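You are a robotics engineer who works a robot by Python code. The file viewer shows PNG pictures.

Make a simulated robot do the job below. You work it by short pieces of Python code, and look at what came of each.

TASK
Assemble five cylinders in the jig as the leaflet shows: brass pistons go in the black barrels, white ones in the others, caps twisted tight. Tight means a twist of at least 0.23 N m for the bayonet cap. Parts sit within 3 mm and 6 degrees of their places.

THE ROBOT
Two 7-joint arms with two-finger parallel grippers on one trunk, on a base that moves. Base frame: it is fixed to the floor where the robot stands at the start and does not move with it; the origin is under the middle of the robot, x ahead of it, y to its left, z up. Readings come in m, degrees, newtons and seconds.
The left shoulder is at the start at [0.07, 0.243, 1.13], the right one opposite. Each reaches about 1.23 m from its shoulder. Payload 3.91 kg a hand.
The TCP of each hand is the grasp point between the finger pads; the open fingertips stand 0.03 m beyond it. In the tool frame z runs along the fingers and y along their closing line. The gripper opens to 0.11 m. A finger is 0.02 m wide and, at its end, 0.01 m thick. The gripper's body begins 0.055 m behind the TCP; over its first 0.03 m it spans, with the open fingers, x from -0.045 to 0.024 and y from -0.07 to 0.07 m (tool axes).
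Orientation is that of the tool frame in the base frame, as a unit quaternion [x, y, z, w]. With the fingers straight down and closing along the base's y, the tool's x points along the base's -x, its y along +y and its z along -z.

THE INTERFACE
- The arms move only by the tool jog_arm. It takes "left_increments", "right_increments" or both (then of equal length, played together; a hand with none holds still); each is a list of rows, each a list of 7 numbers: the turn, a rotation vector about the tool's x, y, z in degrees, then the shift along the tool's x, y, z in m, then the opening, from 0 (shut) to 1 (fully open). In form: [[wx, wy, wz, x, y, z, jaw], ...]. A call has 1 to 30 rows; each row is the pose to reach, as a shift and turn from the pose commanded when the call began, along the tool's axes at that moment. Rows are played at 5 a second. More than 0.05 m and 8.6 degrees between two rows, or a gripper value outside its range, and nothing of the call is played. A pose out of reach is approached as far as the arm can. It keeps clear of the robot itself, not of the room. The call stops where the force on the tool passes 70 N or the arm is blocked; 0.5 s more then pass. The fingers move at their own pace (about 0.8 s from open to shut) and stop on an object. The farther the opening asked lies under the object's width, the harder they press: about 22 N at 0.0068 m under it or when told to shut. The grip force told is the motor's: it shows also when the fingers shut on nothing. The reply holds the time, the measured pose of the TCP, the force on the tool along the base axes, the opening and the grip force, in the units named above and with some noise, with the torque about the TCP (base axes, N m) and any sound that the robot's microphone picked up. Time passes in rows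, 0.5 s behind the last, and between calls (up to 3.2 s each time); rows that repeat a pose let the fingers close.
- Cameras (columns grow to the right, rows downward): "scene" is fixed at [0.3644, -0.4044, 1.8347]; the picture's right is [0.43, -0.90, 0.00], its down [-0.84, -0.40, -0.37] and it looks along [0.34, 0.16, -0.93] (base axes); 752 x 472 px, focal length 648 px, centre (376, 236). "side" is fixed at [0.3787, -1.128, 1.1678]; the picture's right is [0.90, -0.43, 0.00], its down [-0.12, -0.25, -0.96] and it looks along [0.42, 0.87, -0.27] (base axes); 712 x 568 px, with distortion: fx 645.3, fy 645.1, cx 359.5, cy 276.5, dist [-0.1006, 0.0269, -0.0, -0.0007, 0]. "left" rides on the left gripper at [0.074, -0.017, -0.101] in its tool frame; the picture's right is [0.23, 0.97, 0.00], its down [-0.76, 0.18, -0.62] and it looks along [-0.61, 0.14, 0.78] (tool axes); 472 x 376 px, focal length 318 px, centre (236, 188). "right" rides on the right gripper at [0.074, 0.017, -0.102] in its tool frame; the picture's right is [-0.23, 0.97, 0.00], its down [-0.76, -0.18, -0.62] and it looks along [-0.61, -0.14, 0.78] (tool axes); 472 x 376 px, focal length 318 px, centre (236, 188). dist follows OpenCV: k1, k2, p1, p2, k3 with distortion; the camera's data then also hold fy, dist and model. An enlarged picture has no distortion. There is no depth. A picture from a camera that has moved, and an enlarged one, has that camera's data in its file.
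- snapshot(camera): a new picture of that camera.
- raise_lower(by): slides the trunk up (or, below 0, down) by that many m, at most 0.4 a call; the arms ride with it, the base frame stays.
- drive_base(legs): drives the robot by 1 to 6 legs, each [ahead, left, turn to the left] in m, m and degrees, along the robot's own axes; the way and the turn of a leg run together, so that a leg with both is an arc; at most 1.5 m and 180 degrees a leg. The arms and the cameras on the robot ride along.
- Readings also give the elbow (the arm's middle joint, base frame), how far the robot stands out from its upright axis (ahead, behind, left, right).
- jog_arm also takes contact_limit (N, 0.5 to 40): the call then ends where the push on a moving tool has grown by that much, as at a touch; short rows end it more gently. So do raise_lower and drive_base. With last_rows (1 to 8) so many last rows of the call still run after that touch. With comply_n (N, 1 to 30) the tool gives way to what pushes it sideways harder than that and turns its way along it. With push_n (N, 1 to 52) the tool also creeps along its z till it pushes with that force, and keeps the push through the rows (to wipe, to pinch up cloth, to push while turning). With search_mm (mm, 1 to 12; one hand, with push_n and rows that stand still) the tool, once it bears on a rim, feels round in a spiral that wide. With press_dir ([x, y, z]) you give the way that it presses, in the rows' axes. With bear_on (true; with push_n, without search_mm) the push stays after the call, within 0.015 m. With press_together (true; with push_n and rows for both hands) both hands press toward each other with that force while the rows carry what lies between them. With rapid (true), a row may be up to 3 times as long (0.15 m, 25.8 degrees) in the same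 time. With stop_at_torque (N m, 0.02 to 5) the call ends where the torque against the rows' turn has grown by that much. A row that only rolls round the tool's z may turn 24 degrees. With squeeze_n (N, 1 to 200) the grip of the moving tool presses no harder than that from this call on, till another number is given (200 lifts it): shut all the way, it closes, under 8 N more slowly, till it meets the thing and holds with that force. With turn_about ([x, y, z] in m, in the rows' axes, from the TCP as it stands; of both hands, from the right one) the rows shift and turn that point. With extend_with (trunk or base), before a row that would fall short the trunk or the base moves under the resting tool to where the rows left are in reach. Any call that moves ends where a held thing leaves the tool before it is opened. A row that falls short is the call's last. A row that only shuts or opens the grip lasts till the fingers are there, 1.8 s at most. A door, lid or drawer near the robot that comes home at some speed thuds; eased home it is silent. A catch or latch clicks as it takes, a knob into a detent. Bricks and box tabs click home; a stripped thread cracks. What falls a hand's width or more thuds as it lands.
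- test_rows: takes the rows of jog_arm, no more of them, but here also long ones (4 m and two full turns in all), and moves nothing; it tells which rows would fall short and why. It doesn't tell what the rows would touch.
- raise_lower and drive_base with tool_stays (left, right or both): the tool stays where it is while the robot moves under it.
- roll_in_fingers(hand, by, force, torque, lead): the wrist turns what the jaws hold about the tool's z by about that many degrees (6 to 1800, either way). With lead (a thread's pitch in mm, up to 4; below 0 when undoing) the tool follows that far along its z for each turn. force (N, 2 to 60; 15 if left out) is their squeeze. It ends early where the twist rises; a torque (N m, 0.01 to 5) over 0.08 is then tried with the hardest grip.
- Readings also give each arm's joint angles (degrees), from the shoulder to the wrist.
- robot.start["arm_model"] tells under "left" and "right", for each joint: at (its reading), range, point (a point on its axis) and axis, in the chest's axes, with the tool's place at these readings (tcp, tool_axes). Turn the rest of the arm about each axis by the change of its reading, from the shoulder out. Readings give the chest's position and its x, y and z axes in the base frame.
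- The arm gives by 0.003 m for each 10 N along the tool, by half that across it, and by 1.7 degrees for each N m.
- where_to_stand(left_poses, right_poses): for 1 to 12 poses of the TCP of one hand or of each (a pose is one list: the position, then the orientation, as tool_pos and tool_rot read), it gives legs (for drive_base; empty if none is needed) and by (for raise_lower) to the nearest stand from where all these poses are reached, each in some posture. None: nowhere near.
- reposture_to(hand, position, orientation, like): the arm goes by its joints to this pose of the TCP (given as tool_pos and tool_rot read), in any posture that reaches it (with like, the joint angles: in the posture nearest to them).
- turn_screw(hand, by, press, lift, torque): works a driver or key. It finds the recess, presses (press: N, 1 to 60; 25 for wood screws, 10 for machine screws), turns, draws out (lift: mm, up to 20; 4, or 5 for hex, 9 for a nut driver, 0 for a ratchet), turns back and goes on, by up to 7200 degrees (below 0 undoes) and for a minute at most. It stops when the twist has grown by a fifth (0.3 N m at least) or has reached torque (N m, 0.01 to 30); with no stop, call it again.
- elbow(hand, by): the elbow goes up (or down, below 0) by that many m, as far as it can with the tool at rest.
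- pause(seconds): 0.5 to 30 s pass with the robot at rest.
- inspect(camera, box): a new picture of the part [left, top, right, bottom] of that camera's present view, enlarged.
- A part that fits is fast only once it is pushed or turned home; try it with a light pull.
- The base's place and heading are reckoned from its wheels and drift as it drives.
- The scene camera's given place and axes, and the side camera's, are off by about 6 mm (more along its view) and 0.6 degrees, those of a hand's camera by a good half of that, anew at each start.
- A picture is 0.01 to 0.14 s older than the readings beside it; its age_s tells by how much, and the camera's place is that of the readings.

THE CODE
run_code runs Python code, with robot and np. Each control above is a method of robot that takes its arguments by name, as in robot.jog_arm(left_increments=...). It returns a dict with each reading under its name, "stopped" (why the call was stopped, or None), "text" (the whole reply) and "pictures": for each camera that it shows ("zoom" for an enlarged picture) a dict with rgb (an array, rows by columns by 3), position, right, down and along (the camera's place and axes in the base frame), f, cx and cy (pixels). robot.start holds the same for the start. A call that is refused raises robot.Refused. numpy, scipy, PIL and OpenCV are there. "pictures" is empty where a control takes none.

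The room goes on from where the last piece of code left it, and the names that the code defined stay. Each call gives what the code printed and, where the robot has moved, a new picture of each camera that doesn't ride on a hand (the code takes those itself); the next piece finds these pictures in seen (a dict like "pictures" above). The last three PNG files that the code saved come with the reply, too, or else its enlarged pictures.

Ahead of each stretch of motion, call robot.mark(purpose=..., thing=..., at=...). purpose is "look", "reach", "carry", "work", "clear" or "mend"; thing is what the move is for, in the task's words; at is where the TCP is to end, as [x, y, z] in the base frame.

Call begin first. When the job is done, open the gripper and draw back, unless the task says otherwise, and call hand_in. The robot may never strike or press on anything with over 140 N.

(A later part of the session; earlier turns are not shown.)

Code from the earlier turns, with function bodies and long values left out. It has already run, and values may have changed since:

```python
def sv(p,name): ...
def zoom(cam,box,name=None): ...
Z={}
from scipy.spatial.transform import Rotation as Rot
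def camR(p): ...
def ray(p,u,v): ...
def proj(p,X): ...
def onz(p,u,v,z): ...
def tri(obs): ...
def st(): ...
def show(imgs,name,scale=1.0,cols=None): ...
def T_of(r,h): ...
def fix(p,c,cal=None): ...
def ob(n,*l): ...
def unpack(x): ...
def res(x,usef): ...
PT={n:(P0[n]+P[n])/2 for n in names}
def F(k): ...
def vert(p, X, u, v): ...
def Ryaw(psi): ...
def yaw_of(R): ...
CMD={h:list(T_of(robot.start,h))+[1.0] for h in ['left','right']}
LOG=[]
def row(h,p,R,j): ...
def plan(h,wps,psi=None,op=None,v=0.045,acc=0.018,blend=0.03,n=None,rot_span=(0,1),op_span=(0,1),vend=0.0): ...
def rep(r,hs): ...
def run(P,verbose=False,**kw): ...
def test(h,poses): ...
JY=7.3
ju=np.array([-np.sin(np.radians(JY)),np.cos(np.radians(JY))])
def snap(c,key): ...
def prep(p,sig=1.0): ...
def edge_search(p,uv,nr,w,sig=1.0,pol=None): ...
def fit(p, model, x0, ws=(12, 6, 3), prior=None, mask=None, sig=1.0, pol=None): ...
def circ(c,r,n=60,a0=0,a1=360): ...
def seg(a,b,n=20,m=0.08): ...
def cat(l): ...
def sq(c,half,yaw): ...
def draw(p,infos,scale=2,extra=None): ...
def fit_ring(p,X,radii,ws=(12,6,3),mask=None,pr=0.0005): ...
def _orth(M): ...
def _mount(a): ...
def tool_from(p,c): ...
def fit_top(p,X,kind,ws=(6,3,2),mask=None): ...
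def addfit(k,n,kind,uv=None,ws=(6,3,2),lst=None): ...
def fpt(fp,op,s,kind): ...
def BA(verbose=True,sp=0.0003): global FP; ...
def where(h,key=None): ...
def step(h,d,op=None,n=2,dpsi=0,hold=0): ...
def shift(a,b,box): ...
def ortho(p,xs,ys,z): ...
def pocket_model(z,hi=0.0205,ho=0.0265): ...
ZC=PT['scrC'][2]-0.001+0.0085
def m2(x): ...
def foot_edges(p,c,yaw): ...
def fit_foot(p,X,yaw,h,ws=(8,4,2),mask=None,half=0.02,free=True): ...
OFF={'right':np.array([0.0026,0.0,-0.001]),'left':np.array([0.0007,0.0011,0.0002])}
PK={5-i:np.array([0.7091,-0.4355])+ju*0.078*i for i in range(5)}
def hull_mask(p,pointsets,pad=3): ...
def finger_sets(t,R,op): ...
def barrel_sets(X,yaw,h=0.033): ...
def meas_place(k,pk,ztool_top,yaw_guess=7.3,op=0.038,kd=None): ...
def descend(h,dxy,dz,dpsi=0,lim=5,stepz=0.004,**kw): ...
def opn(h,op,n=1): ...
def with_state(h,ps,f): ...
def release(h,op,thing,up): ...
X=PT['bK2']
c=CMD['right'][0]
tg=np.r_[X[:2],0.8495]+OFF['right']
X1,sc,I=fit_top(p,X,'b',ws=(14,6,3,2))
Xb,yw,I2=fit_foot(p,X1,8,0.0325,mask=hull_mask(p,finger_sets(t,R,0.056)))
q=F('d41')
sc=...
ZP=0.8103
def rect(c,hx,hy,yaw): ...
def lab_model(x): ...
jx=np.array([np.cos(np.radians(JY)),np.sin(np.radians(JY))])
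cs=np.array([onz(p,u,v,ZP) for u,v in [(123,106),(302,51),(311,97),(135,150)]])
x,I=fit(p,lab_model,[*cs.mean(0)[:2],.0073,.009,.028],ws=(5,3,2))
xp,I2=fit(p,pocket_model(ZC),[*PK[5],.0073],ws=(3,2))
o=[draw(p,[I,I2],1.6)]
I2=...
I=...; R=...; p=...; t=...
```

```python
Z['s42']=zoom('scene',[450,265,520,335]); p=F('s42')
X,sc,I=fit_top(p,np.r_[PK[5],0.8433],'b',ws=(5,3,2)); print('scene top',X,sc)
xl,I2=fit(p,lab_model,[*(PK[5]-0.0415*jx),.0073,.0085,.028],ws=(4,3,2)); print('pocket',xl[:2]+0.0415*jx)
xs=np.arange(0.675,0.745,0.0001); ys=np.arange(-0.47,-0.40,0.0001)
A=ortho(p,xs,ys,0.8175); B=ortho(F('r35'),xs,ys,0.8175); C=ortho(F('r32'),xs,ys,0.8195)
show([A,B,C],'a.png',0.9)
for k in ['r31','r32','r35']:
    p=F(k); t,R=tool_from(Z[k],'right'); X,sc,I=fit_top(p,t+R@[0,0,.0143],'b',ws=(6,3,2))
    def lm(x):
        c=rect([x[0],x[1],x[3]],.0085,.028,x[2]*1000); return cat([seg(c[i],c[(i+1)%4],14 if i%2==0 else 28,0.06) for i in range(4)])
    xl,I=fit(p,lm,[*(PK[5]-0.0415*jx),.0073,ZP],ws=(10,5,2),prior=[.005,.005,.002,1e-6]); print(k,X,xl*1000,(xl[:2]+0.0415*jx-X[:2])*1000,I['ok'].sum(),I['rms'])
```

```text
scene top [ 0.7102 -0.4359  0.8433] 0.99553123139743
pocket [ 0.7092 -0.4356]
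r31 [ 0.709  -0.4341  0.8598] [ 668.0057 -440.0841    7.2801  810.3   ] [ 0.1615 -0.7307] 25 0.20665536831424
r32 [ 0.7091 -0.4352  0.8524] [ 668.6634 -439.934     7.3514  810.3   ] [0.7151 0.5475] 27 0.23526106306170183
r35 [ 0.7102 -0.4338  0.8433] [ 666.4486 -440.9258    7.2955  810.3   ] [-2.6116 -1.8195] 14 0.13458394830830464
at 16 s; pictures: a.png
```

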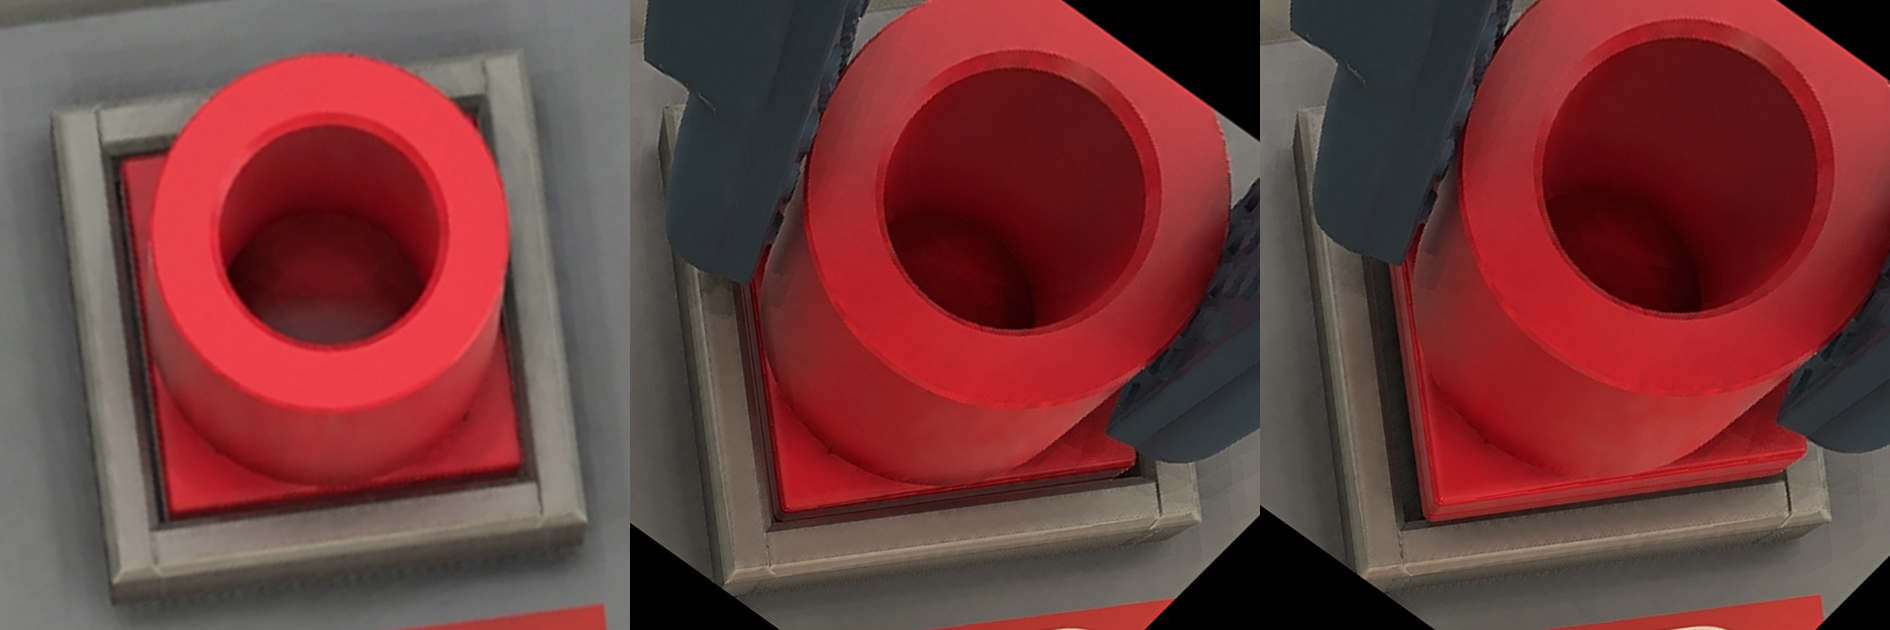

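```python
def grip(h,d,op,n=3,**kw):
    p0,R,j=CMD[h]; return run({h:[(p0+np.array(d),R,op/0.11)]*n},**kw)
def label_fit(p,i,mask=None,ws=(10,5,2),c=None):
    def lm(x):
        c=rect([x[0],x[1],ZP],.0085,.028,x[2]*1000); return cat([seg(c[k],c[(k+1)%4],16 if k%2==0 else 28,0.04) for k in range(4)])
    c=PK[i] if c is None else c
    def lm2(x):
        c=rect([x[0],x[1],x[3]],.0085,.028,x[2]*1000); return cat([seg(c[k],c[(k+1)%4],16 if k%2==0 else 28,0.04) for k in range(4)])
    xl,I=fit(p,lm,[*(c-0.0415*jx),.00733],ws=ws,prior=[.005,.005,.002],mask=mask)
    a=np.radians(xl[2]*1000); return xl[:2]+0.0415*np.array([np.cos(a),np.sin(a)]),xl[2]*1000,I
def meas_place2(i,ztop,op=0.038):
    t,R=where('right','rA'); Z['rB']=zoom('right',[150,50,320,190]); Z['rC']=zoom('right',[110,0,270,120])
    fs=finger_sets(t,R,op); p=F('rB')
    X,sc,I1=fit_top(p,t+R@np.array([0,0,ztop]),'b',ws=(12,5,2)); print('top in tool',R.T@(X-t)*1000,'scale %.3f'%sc,I1['frac'])
    Xb,yw,I2=fit_foot(p,X,7.3,0.0325,mask=hull_mask(p,fs)); print('foot-top',(Xb-X)*1000,'yaw',yw,I2['frac'])
    q=F('rC'); pk,jy,I3=label_fit(q,i,ws=(8,4,2)); print('pocket',pk,jy,I3['frac'],I3['ok'].sum(),I3['rms'])
    d=pk-X[:2]; print('pocket-top',d*1000,'dyaw',jy-yw)
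    show([draw(p,[I1,I2],1.8),draw(q,[I3],1.8)],'a.png'); return d,jy-yw
r=grip('right',[0,0,0.0005],0.030)
robot.mark(purpose='carry',thing='black barrel',at=[*PK[4],0.857])
c=CMD['right'][0]; tg=np.r_[PK[4],0.870]+[0.0024,-0.0002,0.0]
r=run({'right':plan('right',[[c[0],c[1],0.915],[tg[0],tg[1],0.915],tg],psi=-22.2,v=0.04,acc=0.012,blend=0.03)})
d,dy=meas_place2(4,0.0125)
```

```text
right t 16.9 pos [ 0.9217 -0.6078  0.8488] err mm [-0.3  1.7 -0.4] yaw -22.15 rerr [ 0.   -0.   -0.15] F [0.1, -0.1, 0.3] T [-0.01, -0.02, -0.01] open 0.0382 grip 17.4 stop None
right t 20.0 pos [ 0.6985 -0.3565  0.8719] err mm [-3.1  1.8  1.9] yaw -22.15 rerr [-0.    0.    0.05] F [-0.1, 0.0, -0.3] T [-0.01, 0.03, 0.04] open 0.0382 grip 17.8 stop None
right cam-tool [ 0.6978 -0.357   0.8702] cmd-t mm [ 3.74 -1.36 -0.17] read-t [0.65 0.47 1.73] yaw -22.05 rerr [0.04 0.09 0.15]
top in tool [-0.5273 -0.0741 12.4991] scale 1.009 0.928
foot-top [ -0.1916   0.1924 -32.5   ] yaw 7.259326430189849 1.0
pocket [ 0.6993 -0.3567] 7.385615084146483 1.0 79 0.2596055959468545
pocket-top [1.005 0.533] dyaw 0.12628865395663436
at 20 s; pictures: scene, side, a.png
```

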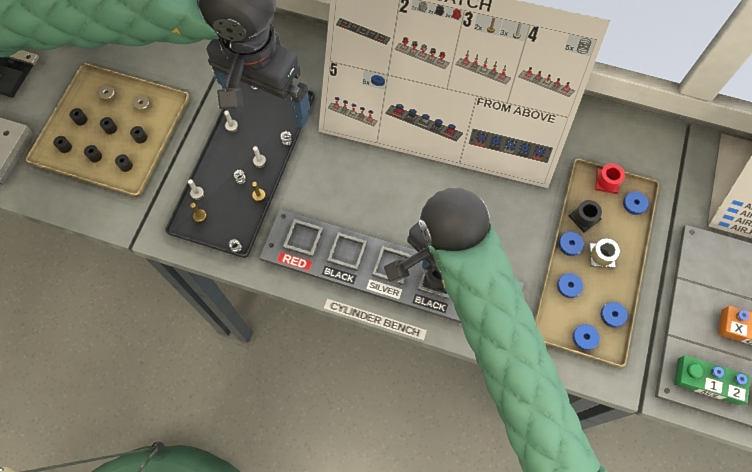

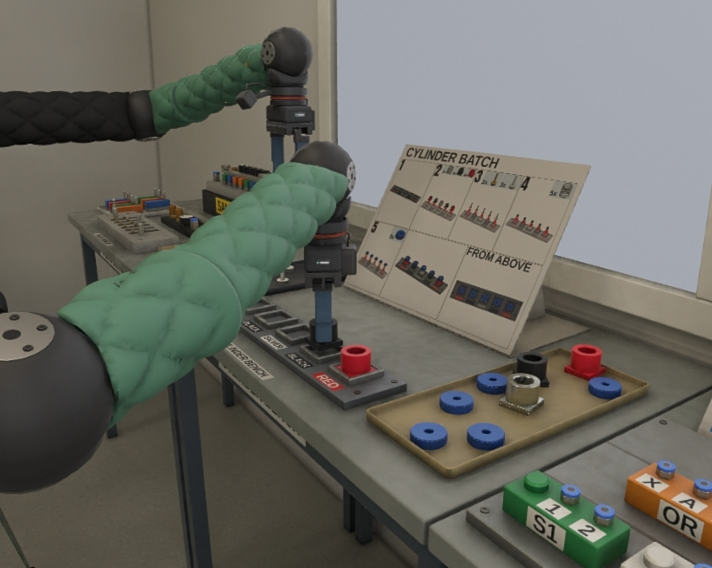

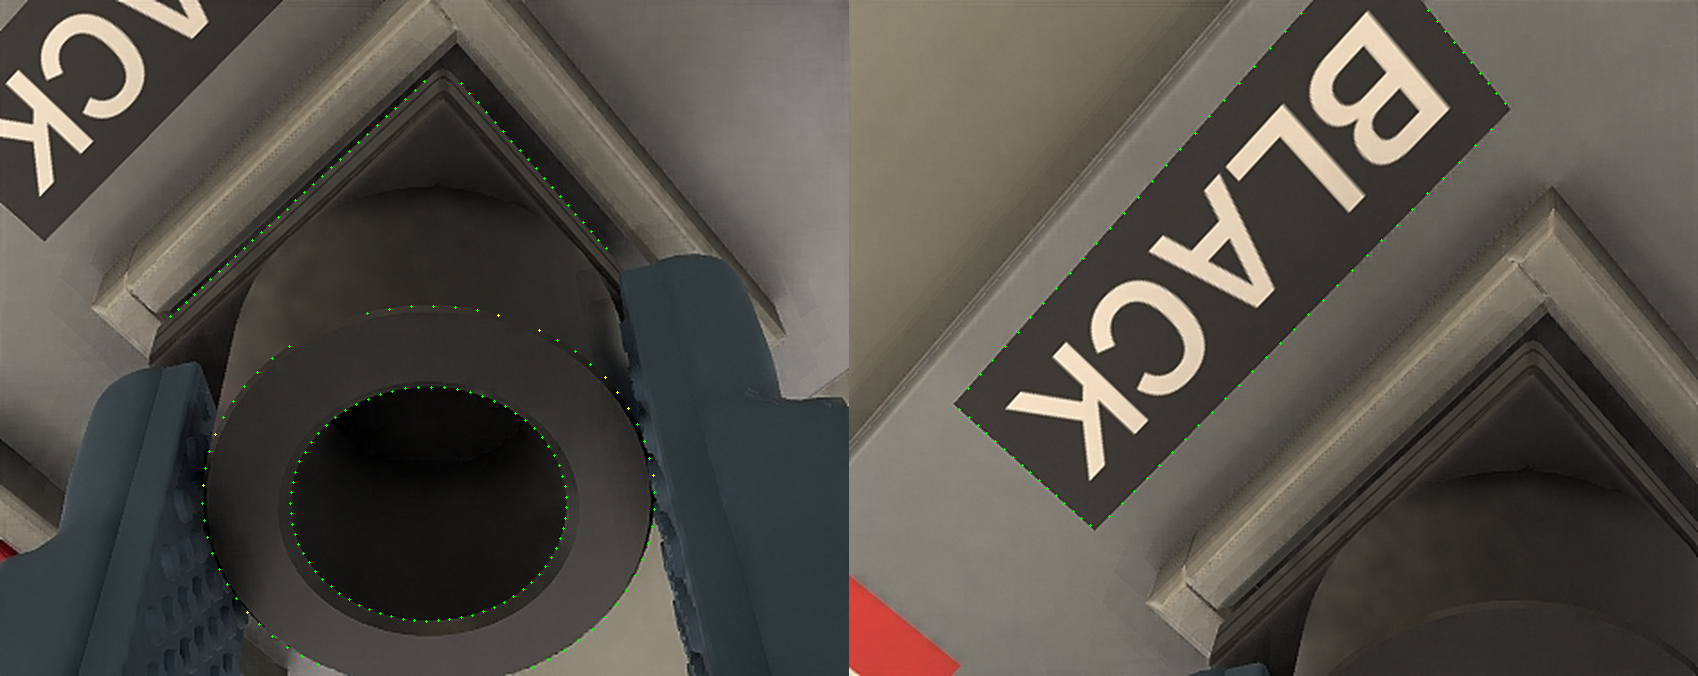

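```python
def fit_top3(p,X,kind,ws=(12,5,2),mask=None,ref=0.999):
    X1,sc,I=fit_top(p,X,kind,ws,mask); o=p['position']; X2=o+(X1-o)*ref/sc
    return X2,I
r=descend('right',[0.0015,0.0004],-0.021,dpsi=0.1,lim=12,stepz=0.0035)
t,R=where('right','rA'); Z['dA']=zoom('side',[285,310,385,390]); show([Z['dA'],Z['rA']],'a.png')
```

```text
right t 21.9 pos [ 0.7001 -0.3567  0.8559] err mm [-3.   1.2  6.9] yaw -22.01 rerr [0.27 0.18 0.09] F [0.6, 3.5, 3.8] T [0.09, 0.03, 0.04] open 0.0382 grip 17.7 stop stopped in row 6 (right hand): the force on the tool changed by as much as was asked; the commanded pose now lies on the row's line, as far along as the tool got
time_s: 21.9
left_tool_pos: [0.7728, -0.033, 1.0389]
left_tool_rot: [0.0, 1.0, 0.001, -0.001]
left_ft_force: [0.6, -0.2, -0.7]
left_wrist_torque: [0.0, 0.01, -0.02]
left_opening: 0.11
left_gripper_force: 0.0
left_joint angles: [87.7, 23.1, -75.5, 96.1, -91.1, 103.6, -107.4]
left_elbow: [0.582, 0.4257, 1.121]
right_tool_pos: [0.7001, -0.3567, 0.8559]
right_tool_rot: [0.191, 0.982, 0.002, -0.002]
right_ft_force: [0.6, 3.5, 3.8]
right_wrist_torque: [0.09, 0.03, 0.04]
right_opening: 0.0382
right_gripper_force: 17.7
right_joint angles: [55.1, 59.5, -55.2, 113.2, -104.4, 99.6, -110.9]
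right_elbow: [0.329, -0.6918, 0.9778]
right joints allow a turn about the tool's z of: [290.0, -60.0]
trunk travel left (down, up): [-0.576, 0.364]
robot x, y, heading: [0.0003, 0.002, 0.0]
stands out: [0.829, 0.27, 0.505, 0.792]
chest position: [0.0102, -0.002, 1.1293]
chest axes: [[1.0, 0.0001, -0.0097], [-0.0001, 1.0, 0.0021], [0.0097, -0.0021, 1.0]]
stopped in row 6 (right hand): the force on the tool changed by as much as was asked; the commanded pose now lies on the row's line, as far along as the tool got
went down mm 16.000000000000014
right cam-tool [ 0.7004 -0.3582  0.855 ] cmd-t mm [ 2.65  0.28 -1.04] read-t [-0.34  1.51  0.86] yaw -21.95 rerr [0.18 0.02 0.15]
at 22 s; pictures: scene, side, a.png
```

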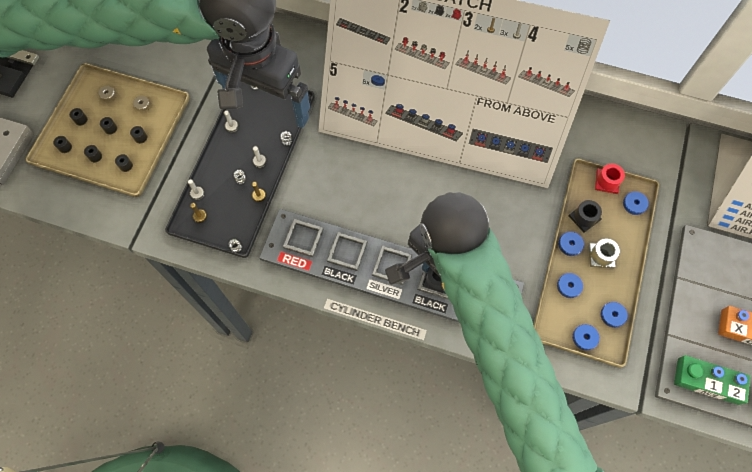

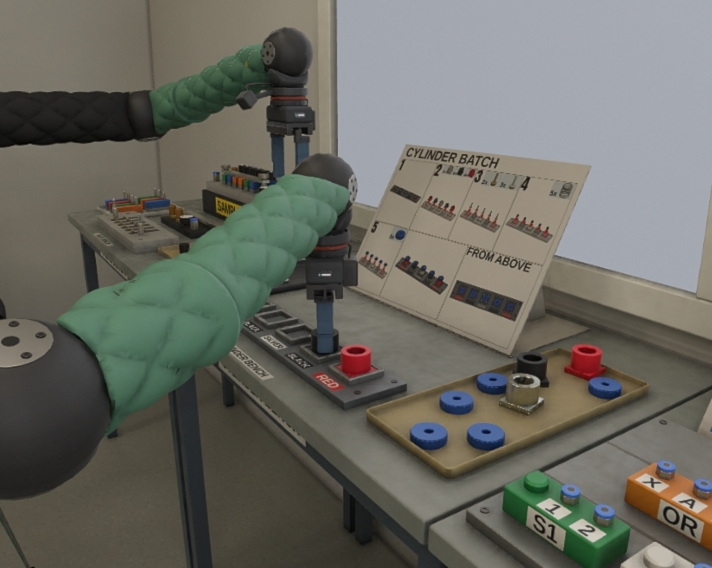

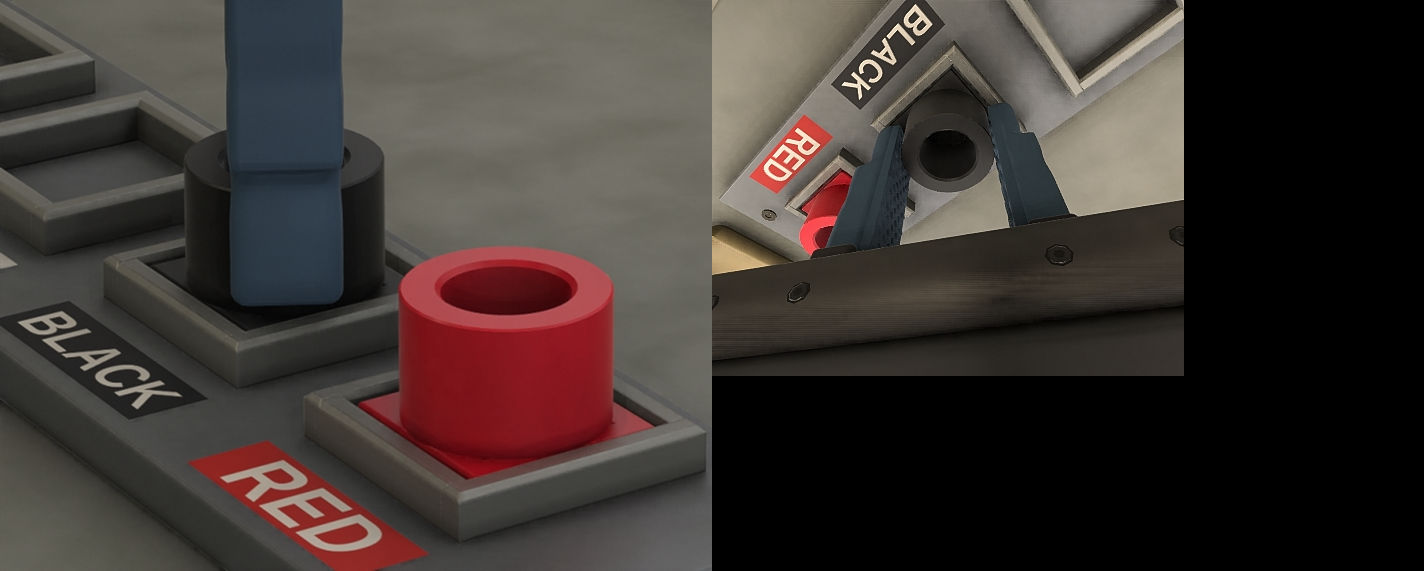

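```python
for t_,c_,r_ in LOG:
    ax=np.array(r_['chest axes']); cp=np.array(r_['chest position'])
    print(t_,'R err',np.round((np.array(r_['right_tool_pos'])-c_['right'][0])*1000,1),'L',r_['left_tool_pos'],'chest',cp,ax[2][:2],ax[0][1],r_['left_joint angles'],r_['trunk travel left (down, up)'])
```

```text
3.3 R err [-2.4  1.7  2.8] L [0.7726, -0.0322, 1.0388] chest [ 0.0109 -0.0037  1.1305] [ 0.0095 -0.0035] 0.0 [87.7, 23.3, -75.5, 96.2, -91.1, 103.6, -107.5] [-0.575, 0.365]
4.9 R err [-2.4  2.   2.5] L [0.7727, -0.0321, 1.0388] chest [ 0.0109 -0.0037  1.1305] [ 0.0095 -0.0035] 0.0 [87.7, 23.3, -75.5, 96.2, -91.1, 103.6, -107.5] [-0.575, 0.365]
6.3 R err [-1.7  1.8  1.4] L [0.7727, -0.0322, 1.0388] chest [ 0.0109 -0.0038  1.1305] [ 0.0095 -0.0035] 0.0 [87.7, 23.3, -75.5, 96.2, -91.1, 103.6, -107.5] [-0.575, 0.365]
8.9 R err [-1.3  1.   1.3] L [0.7726, -0.0322, 1.0389] chest [ 0.0111 -0.0033  1.1305] [ 0.0097 -0.0031] 0.0001 [87.7, 23.2, -75.5, 96.2, -91.1, 103.6, -107.4] [-0.575, 0.365]
10.2 R err [-2.2  0.8 13.8] L [0.7728, -0.0323, 1.0386] chest [ 0.0111 -0.0031  1.1291] [ 0.0098 -0.0029] 0.0 [87.7, 23.2, -75.5, 96.2, -91.1, 103.6, -107.4] [-0.575, 0.365]
12.1 R err [-1.5  0.9  7.2] L [0.7727, -0.0323, 1.0387] chest [ 0.0109 -0.0032  1.1291] [ 0.0096 -0.003 ] 0.0 [87.7, 23.2, -75.5, 96.2, -91.1, 103.6, -107.4] [-0.575, 0.365]
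12.8 R err [-2.   0.4  0.2] L [0.7727, -0.0322, 1.0388] chest [ 0.011  -0.0032  1.1292] [ 0.0097 -0.003 ] 0.0 [87.7, 23.2, -75.5, 96.2, -91.1, 103.6, -107.4] [-0.575, 0.365]
15.8 R err [-1.9  2.1 -0.1] L [0.7727, -0.0327, 1.0392] chest [ 0.0143 -0.004   1.1276] [ 0.0111 -0.0032] 0.0002 [87.8, 23.3, -75.4, 96.4, -91.0, 103.7, -107.3] [-0.575, 0.365]
16.9 R err [-0.3  1.7 -0.4] L [0.7726, -0.0331, 1.0392] chest [ 0.0143 -0.004   1.1276] [ 0.011  -0.0032] 0.0 [87.8, 23.3, -75.4, 96.4, -91.0, 103.7, -107.3] [-0.575, 0.365]
20.0 R err [-3.1  1.8  1.9] L [0.7725, -0.033, 1.0392] chest [ 0.0117 -0.0033  1.1308] [ 0.0099 -0.0028] 0.0 [87.7, 23.2, -75.5, 96.3, -91.1, 103.6, -107.4] [-0.575, 0.365]
21.9 R err [-3.   1.2  6.9] L [0.7728, -0.033, 1.0389] chest [ 0.0102 -0.002   1.1293] [ 0.0097 -0.0021] 0.0001 [87.7, 23.1, -75.5, 96.1, -91.1, 103.6, -107.4] [-0.576, 0.364]
at 22 s; pictures: none, as the robot has not moved
```

```python
def reach_barrel(n,thing,psi,yaw,zg=0.851,off=(0.0020,-0.0008,0.0005),ztr=0.915,other=None):
    X=PT[n]; robot.mark(purpose='reach',thing=thing,at=[float(X[0]),float(X[1]),zg])
    c=CMD['right'][0]; tg=np.r_[X[:2],zg]+np.array(off)
    P={'right':plan('right',[[c[0],c[1],ztr],[tg[0],tg[1],ztr],tg],psi=psi,v=0.04,acc=0.012,blend=0.035,rot_span=(0.15,0.8))}
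    if other: P.update(other)
    r=run(P)
    t,R=where('right','rA'); Z['rB']=zoom('right',[150,50,330,200])
    p=F('rB'); X1,I=fit_top3(p,X,'b',ws=(14,6,3,2)); Xb,yw,I2=fit_foot(p,X1,yaw,0.0325,mask=hull_mask(p,finger_sets(t,R,0.056)))
    print(X1,I['frac'],'in tool',R.T@(X1-t)*1000,'yaw',yw,(Xb-X1)*1000,I2['frac'])
    show([Z['rA'],draw(p,[I,I2],1)],'a.png',1.7); return X1-t,yw
release('right',0.056,'black barrel',0.0)
dv,yw=reach_barrel('bS','silver barrel',-7.2,22.8)
```

```text
right t 24.1 pos [ 0.6994 -0.3555  0.856 ] err mm [-3.7  2.4  2. ] yaw -22.01 rerr [-0.02 -0.11  0.09] F [1.1, 0.5, 0.0] T [-0.05, 0.05, -0.01] open 0.0562 grip 0.0 stop None
right t 27.1 pos [ 0.8562 -0.5876  0.8542] err mm [-3.3  2.5  2.7] yaw -7.45 rerr [-0.11  0.01 -0.25] F [0.2, -0.4, -0.6] T [-0.01, 0.04, -0.03] open 0.0562 grip 0.2 stop None
right cam-tool [ 0.8558 -0.5895  0.8537] cmd-t mm [ 3.7  -0.53 -2.22] read-t [0.41 1.94 0.48] yaw -7.42 rerr [-0.19  0.05 -0.22]
[ 0.8588 -0.5892  0.8343] 0.7571428571428571 in tool [-2.9123  0.8262 19.3677] yaw 21.686494919116463 [  2.2503  -0.8461 -32.5   ] 1.0
at 27 s; pictures: scene, side, a.png
```

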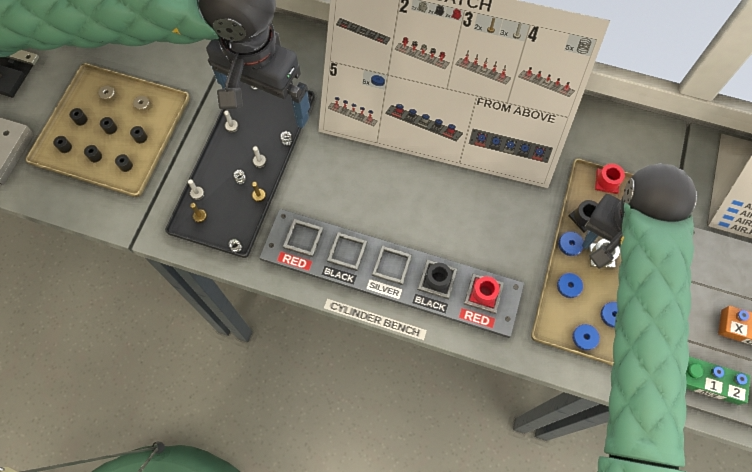

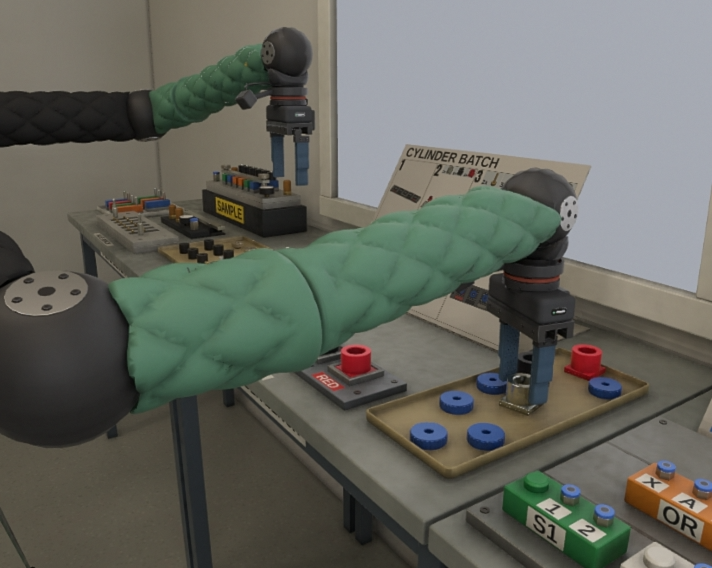

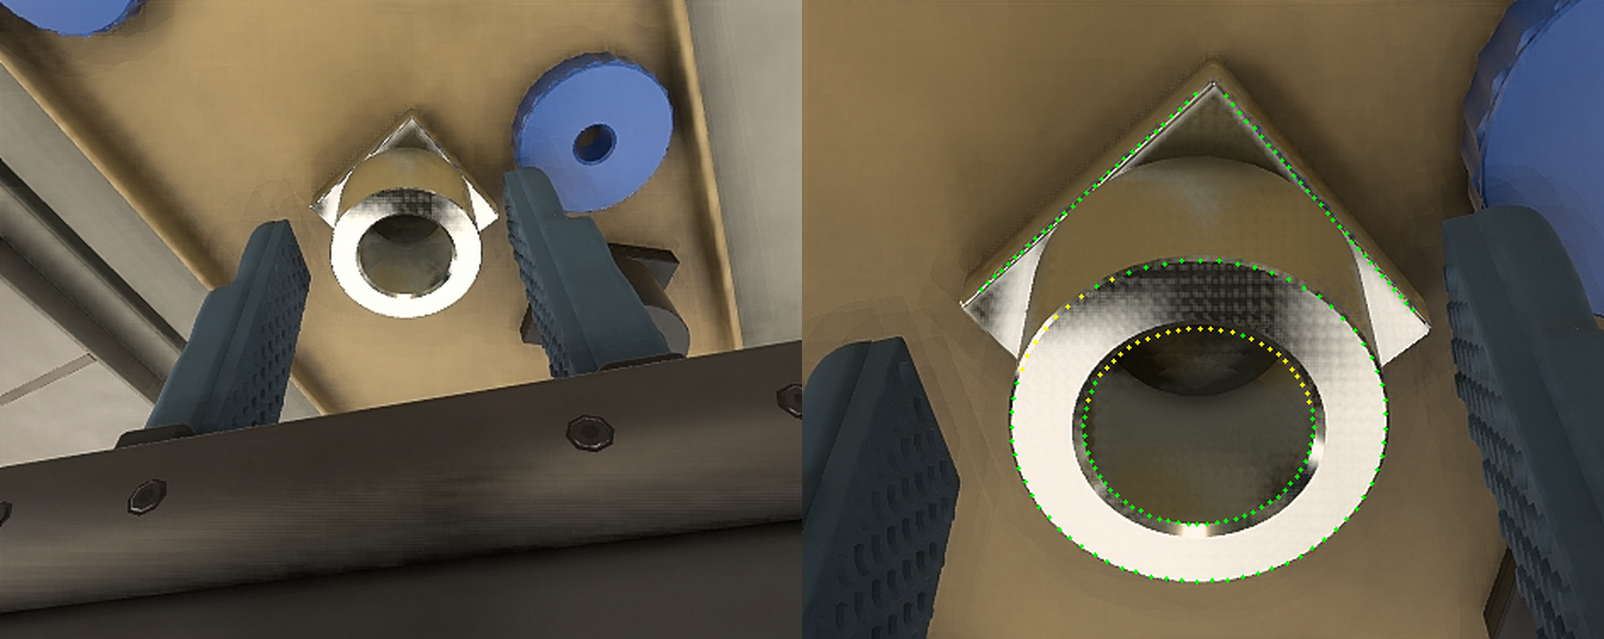

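```python
SPEC={'b':[(.0195,-.0003,70),(.012,-.001,70)],'c':[(.0195,-.0003,70),(.0047,-.001,36)],'s':[(.0191,0,70),(.0131,0,70)]}
def fit_top(p,X,kind,ws=(6,3,2),mask=None):
    spec=SPEC[kind]; z=X[2]
    model=lambda x: cat([circ([x[0],x[1],z+dz],r*x[2],n) for r,dz,n in spec])
    x,I=fit(p,model,[X[0],X[1],1.0],ws,prior=[.05,.05,0.02],mask=mask)
    return np.array([x[0],x[1],z]),x[2],I
p=F('rB'); t,R=tool_from(Z['rB'],'right')
X1,sc,I=fit_top(p,PT['bS'],'s',ws=(10,5,2)); Xb,yw,I2=fit_foot(p,X1,22,0.026,half=0.0197); print(X1,sc,I['frac'],(X1-t)*1000,yw,(Xb-X1)*1000)
def grip2(h,d,op,n=3,**kw):
    p0,R,j=CMD[h]; q=p0+np.array(d); ps=([(q,R,j)] if np.linalg.norm(d)>0.0007 else [])+[(q,R,op/0.11)]*n; return run({h:ps},**kw)
dv=X1-t
r=grip2('right',[dv[0],dv[1],-0.003],0.030)
def meas_place2(i,ztop,op=0.038,kind='b'):
    t,R=where('right','rA'); Z['rB']=zoom('right',[150,50,320,210]); Z['rC']=zoom('right',[110,0,270,120])
    fs=finger_sets(t,R,op); p=F('rB')
    X,I1=fit_top3(p,t+R@np.array([0,0,ztop]),kind,ws=(12,5,2)); print('top in tool',R.T@(X-t)*1000,I1['frac'])
    Xb,yw,I2=fit_foot(p,X,7.3,0.0325 if kind=='b' else 0.026,mask=hull_mask(p,fs),half=0.02 if kind=='b' else 0.0197); print('foot-top',(Xb-X)*1000,'yaw',yw,I2['frac'])
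    q=F('rC'); pk,jy,I3=label_fit(q,i,ws=(8,4,2)); print('pocket',pk,jy,I3['frac'],I3['ok'].sum(),I3['rms'])
    d=pk-X[:2]; print('pocket-top',d*1000,'dyaw',jy-yw,'drop',(X[2]-0.8433)*1000)
    show([draw(p,[I1,I2],1.8),draw(q,[I3],1.8)],'a.png'); return d,jy-yw
def carry_barrel(i,thing,dpsi,zh,off,ztr=0.915,via=None,other=None):
    robot.mark(purpose='carry',thing=thing,at=[*PK[i],0.857])
    c=CMD['right'][0]; tg=np.r_[PK[i],zh]+np.array(off)
    P={'right':plan('right',[[c[0],c[1],ztr]]+([[*via,ztr]] if via is not None else [])+[[tg[0],tg[1],ztr],tg],psi=yaw_of(CMD['right'][1])+dpsi,v=0.04,acc=0.012,blend=0.03,rot_span=(0.15,0.85))}
    if other: P.update(other)
    return run(P)
r=carry_barrel(3,'silver barrel',7.3-yw,0.873,[0.0040,-0.0005,-0.0015])
d,dy=meas_place2(3,0.015,kind='s')
```

```text
[ 0.858  -0.5888  0.8354] 1.0039295547830196 0.9357142857142857 [  2.2165   0.6945 -18.3039] 21.6403857072284 [  0.2483  -0.2612 -26.    ]
right t 28.3 pos [ 0.8597 -0.588   0.8519] err mm [-2.   1.4  3.4] yaw -7.11 rerr [-0.11  0.12  0.09] F [0.0, -0.7, 0.7] T [0.01, 0.0, -0.01] open 0.0382 grip 18.6 stop None
right t 31.7 pos [ 0.6906 -0.2807  0.8727] err mm [-2.7  0.6  1.2] yaw -21.43 rerr [-0.02 -0.11  0.11] F [0.0, -0.1, -0.6] T [0.02, -0.05, -0.01] open 0.0382 grip 18.1 stop None
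right cam-tool [ 0.6899 -0.2814  0.8728] cmd-t mm [ 3.35  0.18 -1.27] read-t [ 0.68  0.74 -0.07] yaw -21.55 rerr [ 0.03 -0.08 -0.  ]
top in tool [ 1.4132  0.147  14.4435] 0.9285714285714286
foot-top [ -1.8229   1.248  -26.    ] yaw 6.574118690870278 1.0
pocket [ 0.6891 -0.2805] 7.179322430799842 0.9178082191780822 73 0.3998944819472113
pocket-top [0.4234 0.307 ] dyaw 0.6052037399295642 drop 15.020849459781548
at 32 s; pictures: scene, side, a.png
```

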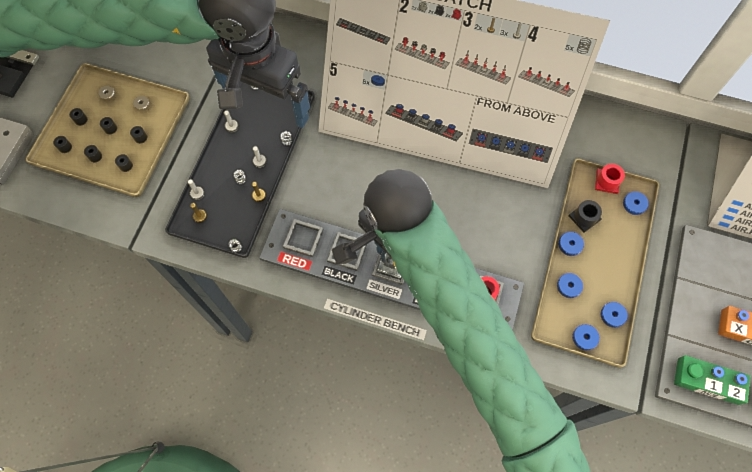

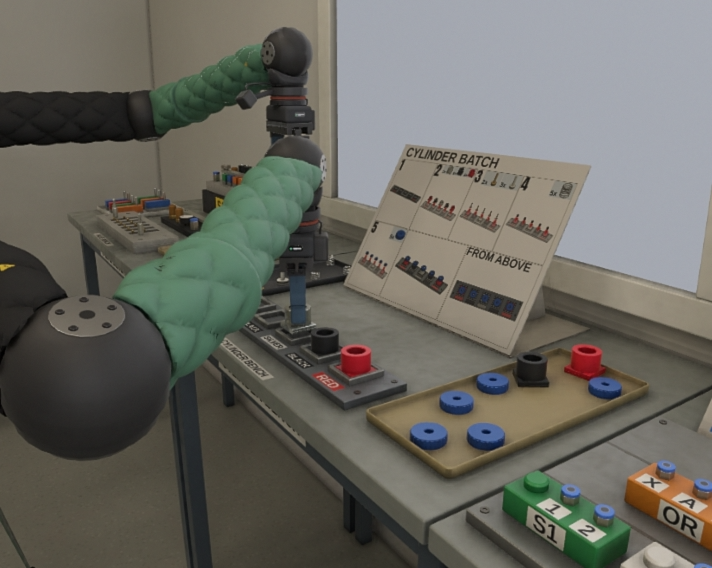

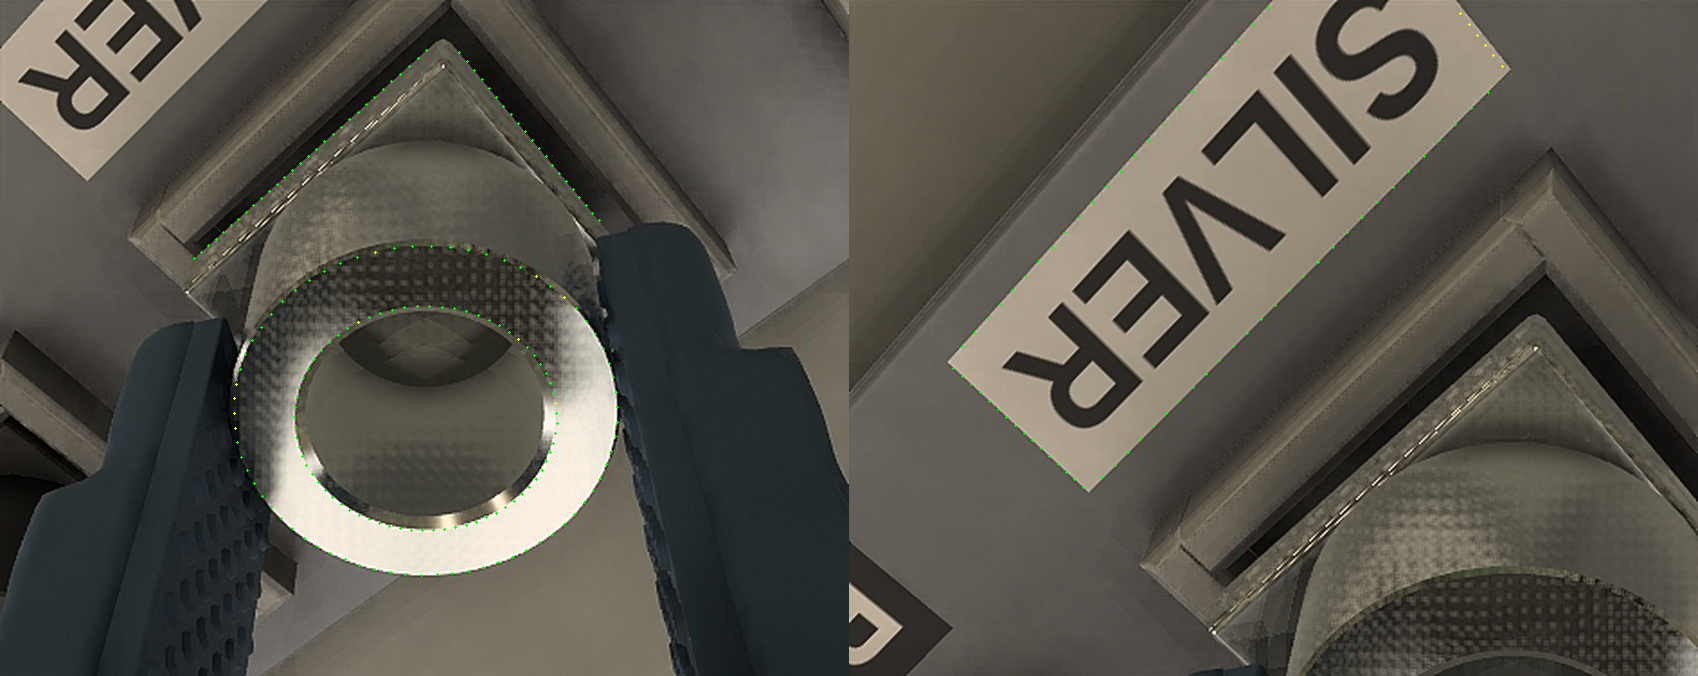

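```python
def label_fit(p,i,mask=None,ws=(10,5,2),c=None):
    c=PK[i] if c is None else c
    def lm2(x):
        c=rect([x[0],x[1],x[3]],.00848,.02797,x[2]*1000); return cat([seg(c[k],c[(k+1)%4],16 if k%2==0 else 28,0.04) for k in range(4)])
    xl,I=fit(p,lm2,[*(c-0.0415*jx),.00733,ZP],ws=ws,prior=[.005,.005,.002,.002],mask=mask)
    a=np.radians(xl[2]*1000); I['z']=xl[3]; return xl[:2]+0.0415*np.array([np.cos(a),np.sin(a)]),xl[2]*1000,I
def meas_place2(i,ztop,op=0.038,kind='b',new=True):
    if new: t,R=where('right','rA'); Z['rB']=zoom('right',[150,50,320,210]); Z['rC']=zoom('right',[110,0,270,120])
    t,R=tool_from(Z['rB'],'right')
    fs=finger_sets(t,R,op); p=F('rB')
    X,I1=fit_top3(p,t+R@np.array([0,0,ztop]),kind,ws=(12,5,2),ref=0.999 if kind=='b' else 1.002); print('top in tool',R.T@(X-t)*1000,I1['frac'])
    Xb,yw,I2=fit_foot(p,X,7.3,0.0325,mask=hull_mask(p,fs)); print('foot-top',(Xb-X)*1000,'yaw',yw,I2['frac'])
    q=F('rC'); pk,jy,I3=label_fit(q,i,ws=(8,4,3,2)); print('pocket',pk,jy,'z',I3['z'],I3['frac'],I3['ok'].sum(),I3['rms'])
    d=pk-X[:2]; print('pocket-top',d*1000,'dyaw',jy-yw,'drop',(X[2]-I3['z']-0.033)*1000)
    show([draw(p,[I1,I2],1.8),draw(q,[I3],1.8)],'a.png'); return d,jy-yw
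d,dy=meas_place2(3,0.015,kind='s',new=False)
```

```text
top in tool [ 1.2037  0.0988 14.7885] 0.9285714285714286
foot-top [  0.0599   0.0349 -32.5   ] yaw 6.5826369570233165 1.0
pocket [ 0.6889 -0.2798] 7.247446874944289 z 0.8117390299675764 1.0 72 0.10109191560461064
pocket-top [0.049  1.0747] dyaw 0.6648099179209721 drop 13.237016967871856
at 32 s; pictures: a.png
```

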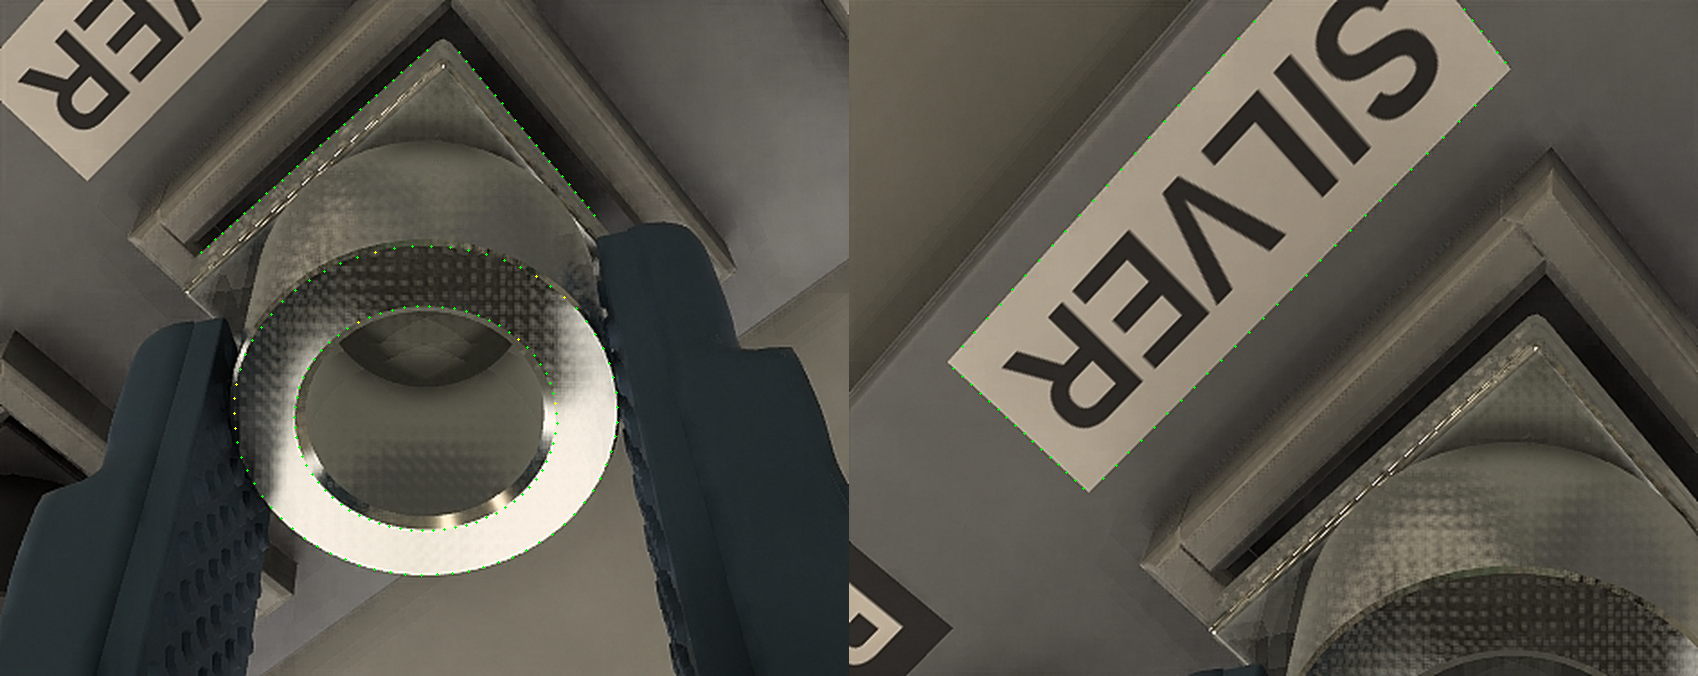

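```python
r=descend('right',[0.0001,0.0012],-0.019,dpsi=0.65,lim=12,stepz=0.0035)
t,R=where('right','rA'); Z['dA']=zoom('side',[265,290,365,370]); show([Z['dA'],Z['rA']],'a.png')
```

```text
right t 33.7 pos [ 0.6915 -0.2784  0.8599] err mm [-1.9  1.7  7.4] yaw -20.87 rerr [0.02 0.11 0.02] F [-1.8, -0.5, -0.2] T [-0.05, 0.05, 0.05] open 0.0382 grip 18.4 stop stopped in row 6 (right hand): the force on the tool changed by as much as was asked; the commanded pose now lies on the row's line, as far along as the tool got
time_s: 33.7
left_tool_pos: [0.7725, -0.0331, 1.0392]
left_tool_rot: [0.0, 1.0, 0.001, -0.001]
left_ft_force: [1.1, 0.6, 0.3]
left_wrist_torque: [0.0, 0.02, 0.01]
left_opening: 0.11
left_gripper_force: 0.0
left_joint angles: [87.7, 23.1, -75.5, 96.2, -91.1, 103.6, -107.4]
left_elbow: [0.5804, 0.423, 1.1168]
right_tool_pos: [0.6915, -0.2784, 0.8599]
right_tool_rot: [0.181, 0.983, 0.0, -0.001]
right_ft_force: [-1.8, -0.5, -0.2]
right_wrist_torque: [-0.05, 0.05, 0.05]
right_opening: 0.0382
right_gripper_force: 18.4
right_joint angles: [59.6, 54.2, -60.6, 115.7, -104.5, 100.6, -103.6]
right_elbow: [0.3725, -0.6646, 0.9729]
right joints allow a turn about the tool's z of: [280.0, -70.0]
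trunk travel left (down, up): [-0.575, 0.365]
robot x, y, heading: [0.0003, 0.002, 0.0]
stands out: [0.829, 0.27, 0.505, 0.759]
chest position: [0.0105, -0.003, 1.1291]
chest axes: [[1.0, 0.0, -0.0099], [0.0, 1.0, 0.0023], [0.0099, -0.0023, 0.9999]]
stopped in row 6 (right hand): the force on the tool changed by as much as was asked; the commanded pose now lies on the row's line, as far along as the tool got
went down mm 12.800000000000033
right cam-tool [ 0.6924 -0.2795  0.8577] cmd-t mm [ 0.99 -0.55  0.98] read-t [-0.89  1.11  2.18] yaw -20.98 rerr [-0.08  0.12 -0.09]
at 34 s; pictures: scene, side, a.png
```

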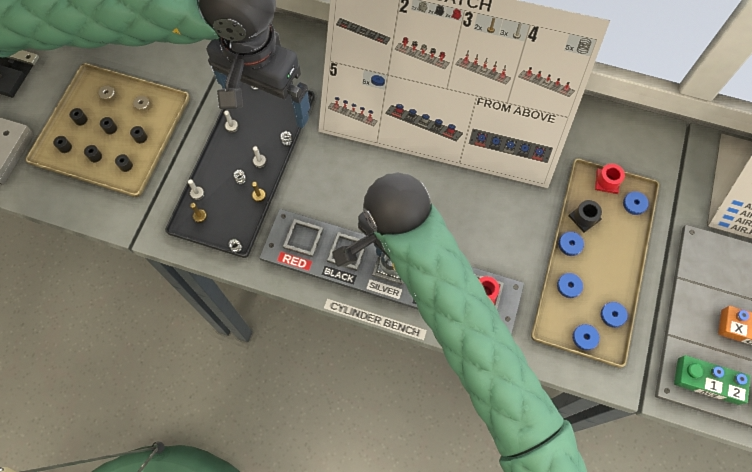

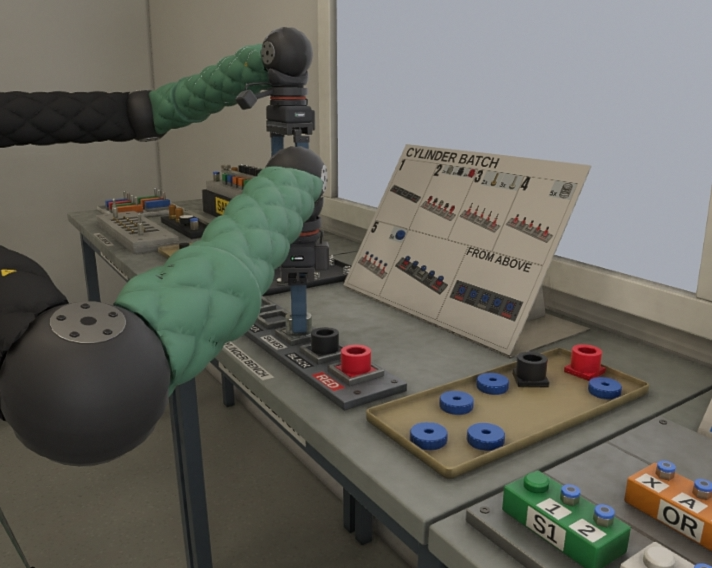

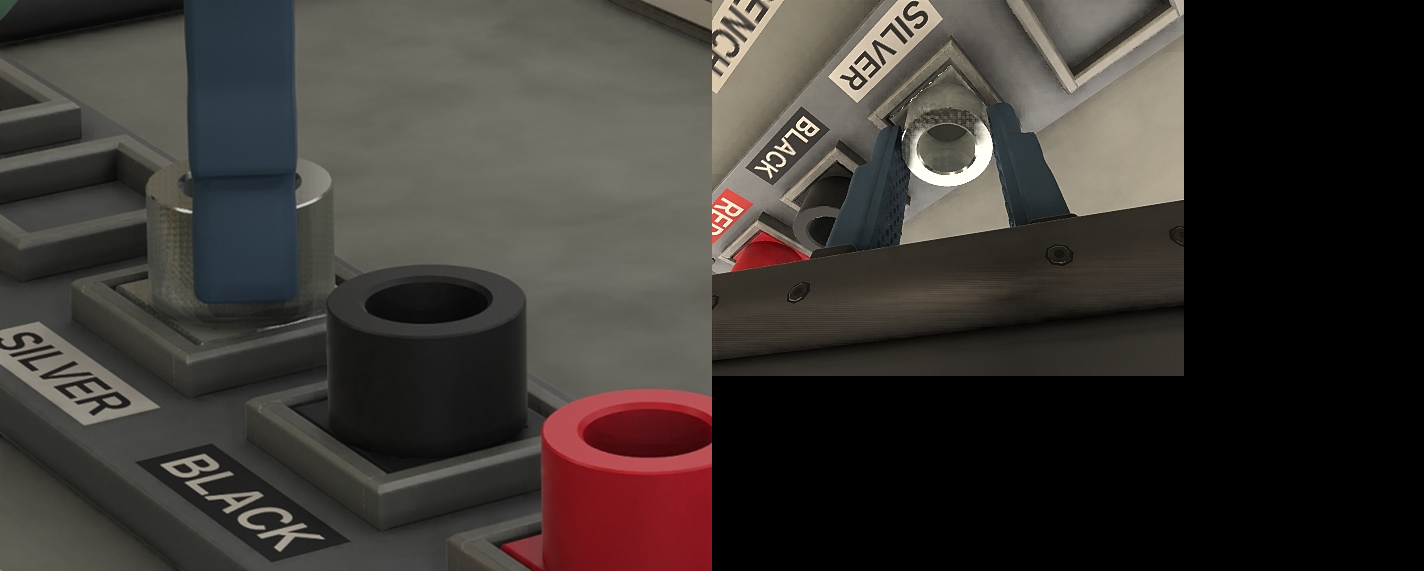

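```python
release('right',0.056,'silver barrel',0.0)
dv,yw=reach_barrel('bK1','black barrel',-58.6,-28.6,zg=0.850,off=(0.0025,-0.0005,-0.0005))
print(dv*1000)
```

```text
right t 34.4 pos [ 0.6923 -0.279   0.8576] err mm [-1.1  1.1 -1.1] yaw -20.87 rerr [0.02 0.11 0.02] F [0.9, -0.1, -0.5] T [-0.02, -0.03, -0.02] open 0.0566 grip 0.0 stop None
right t 37.8 pos [ 0.9108 -0.5391  0.8501] err mm [-3.4  2.5  0.6] yaw -58.41 rerr [-0.    0.    0.19] F [-0.3, -1.0, -0.1] T [-0.03, -0.01, 0.03] open 0.0566 grip 0.0 stop None
right cam-tool [ 0.9105 -0.5396  0.849 ] cmd-t mm [ 3.65 -2.02  0.49] read-t [0.28 0.5  1.09] yaw -58.47 rerr [ 0.03 -0.11  0.13]
[ 0.912  -0.54    0.8352] 0.9928571428571429 in tool [-1.1022  1.084  13.8518] yaw -28.35866807536288 [ -0.6385  -1.3112 -32.5   ] 1.0
[  1.528   -0.3642 -13.849 ]
at 38 s; pictures: scene, side, a.png
```

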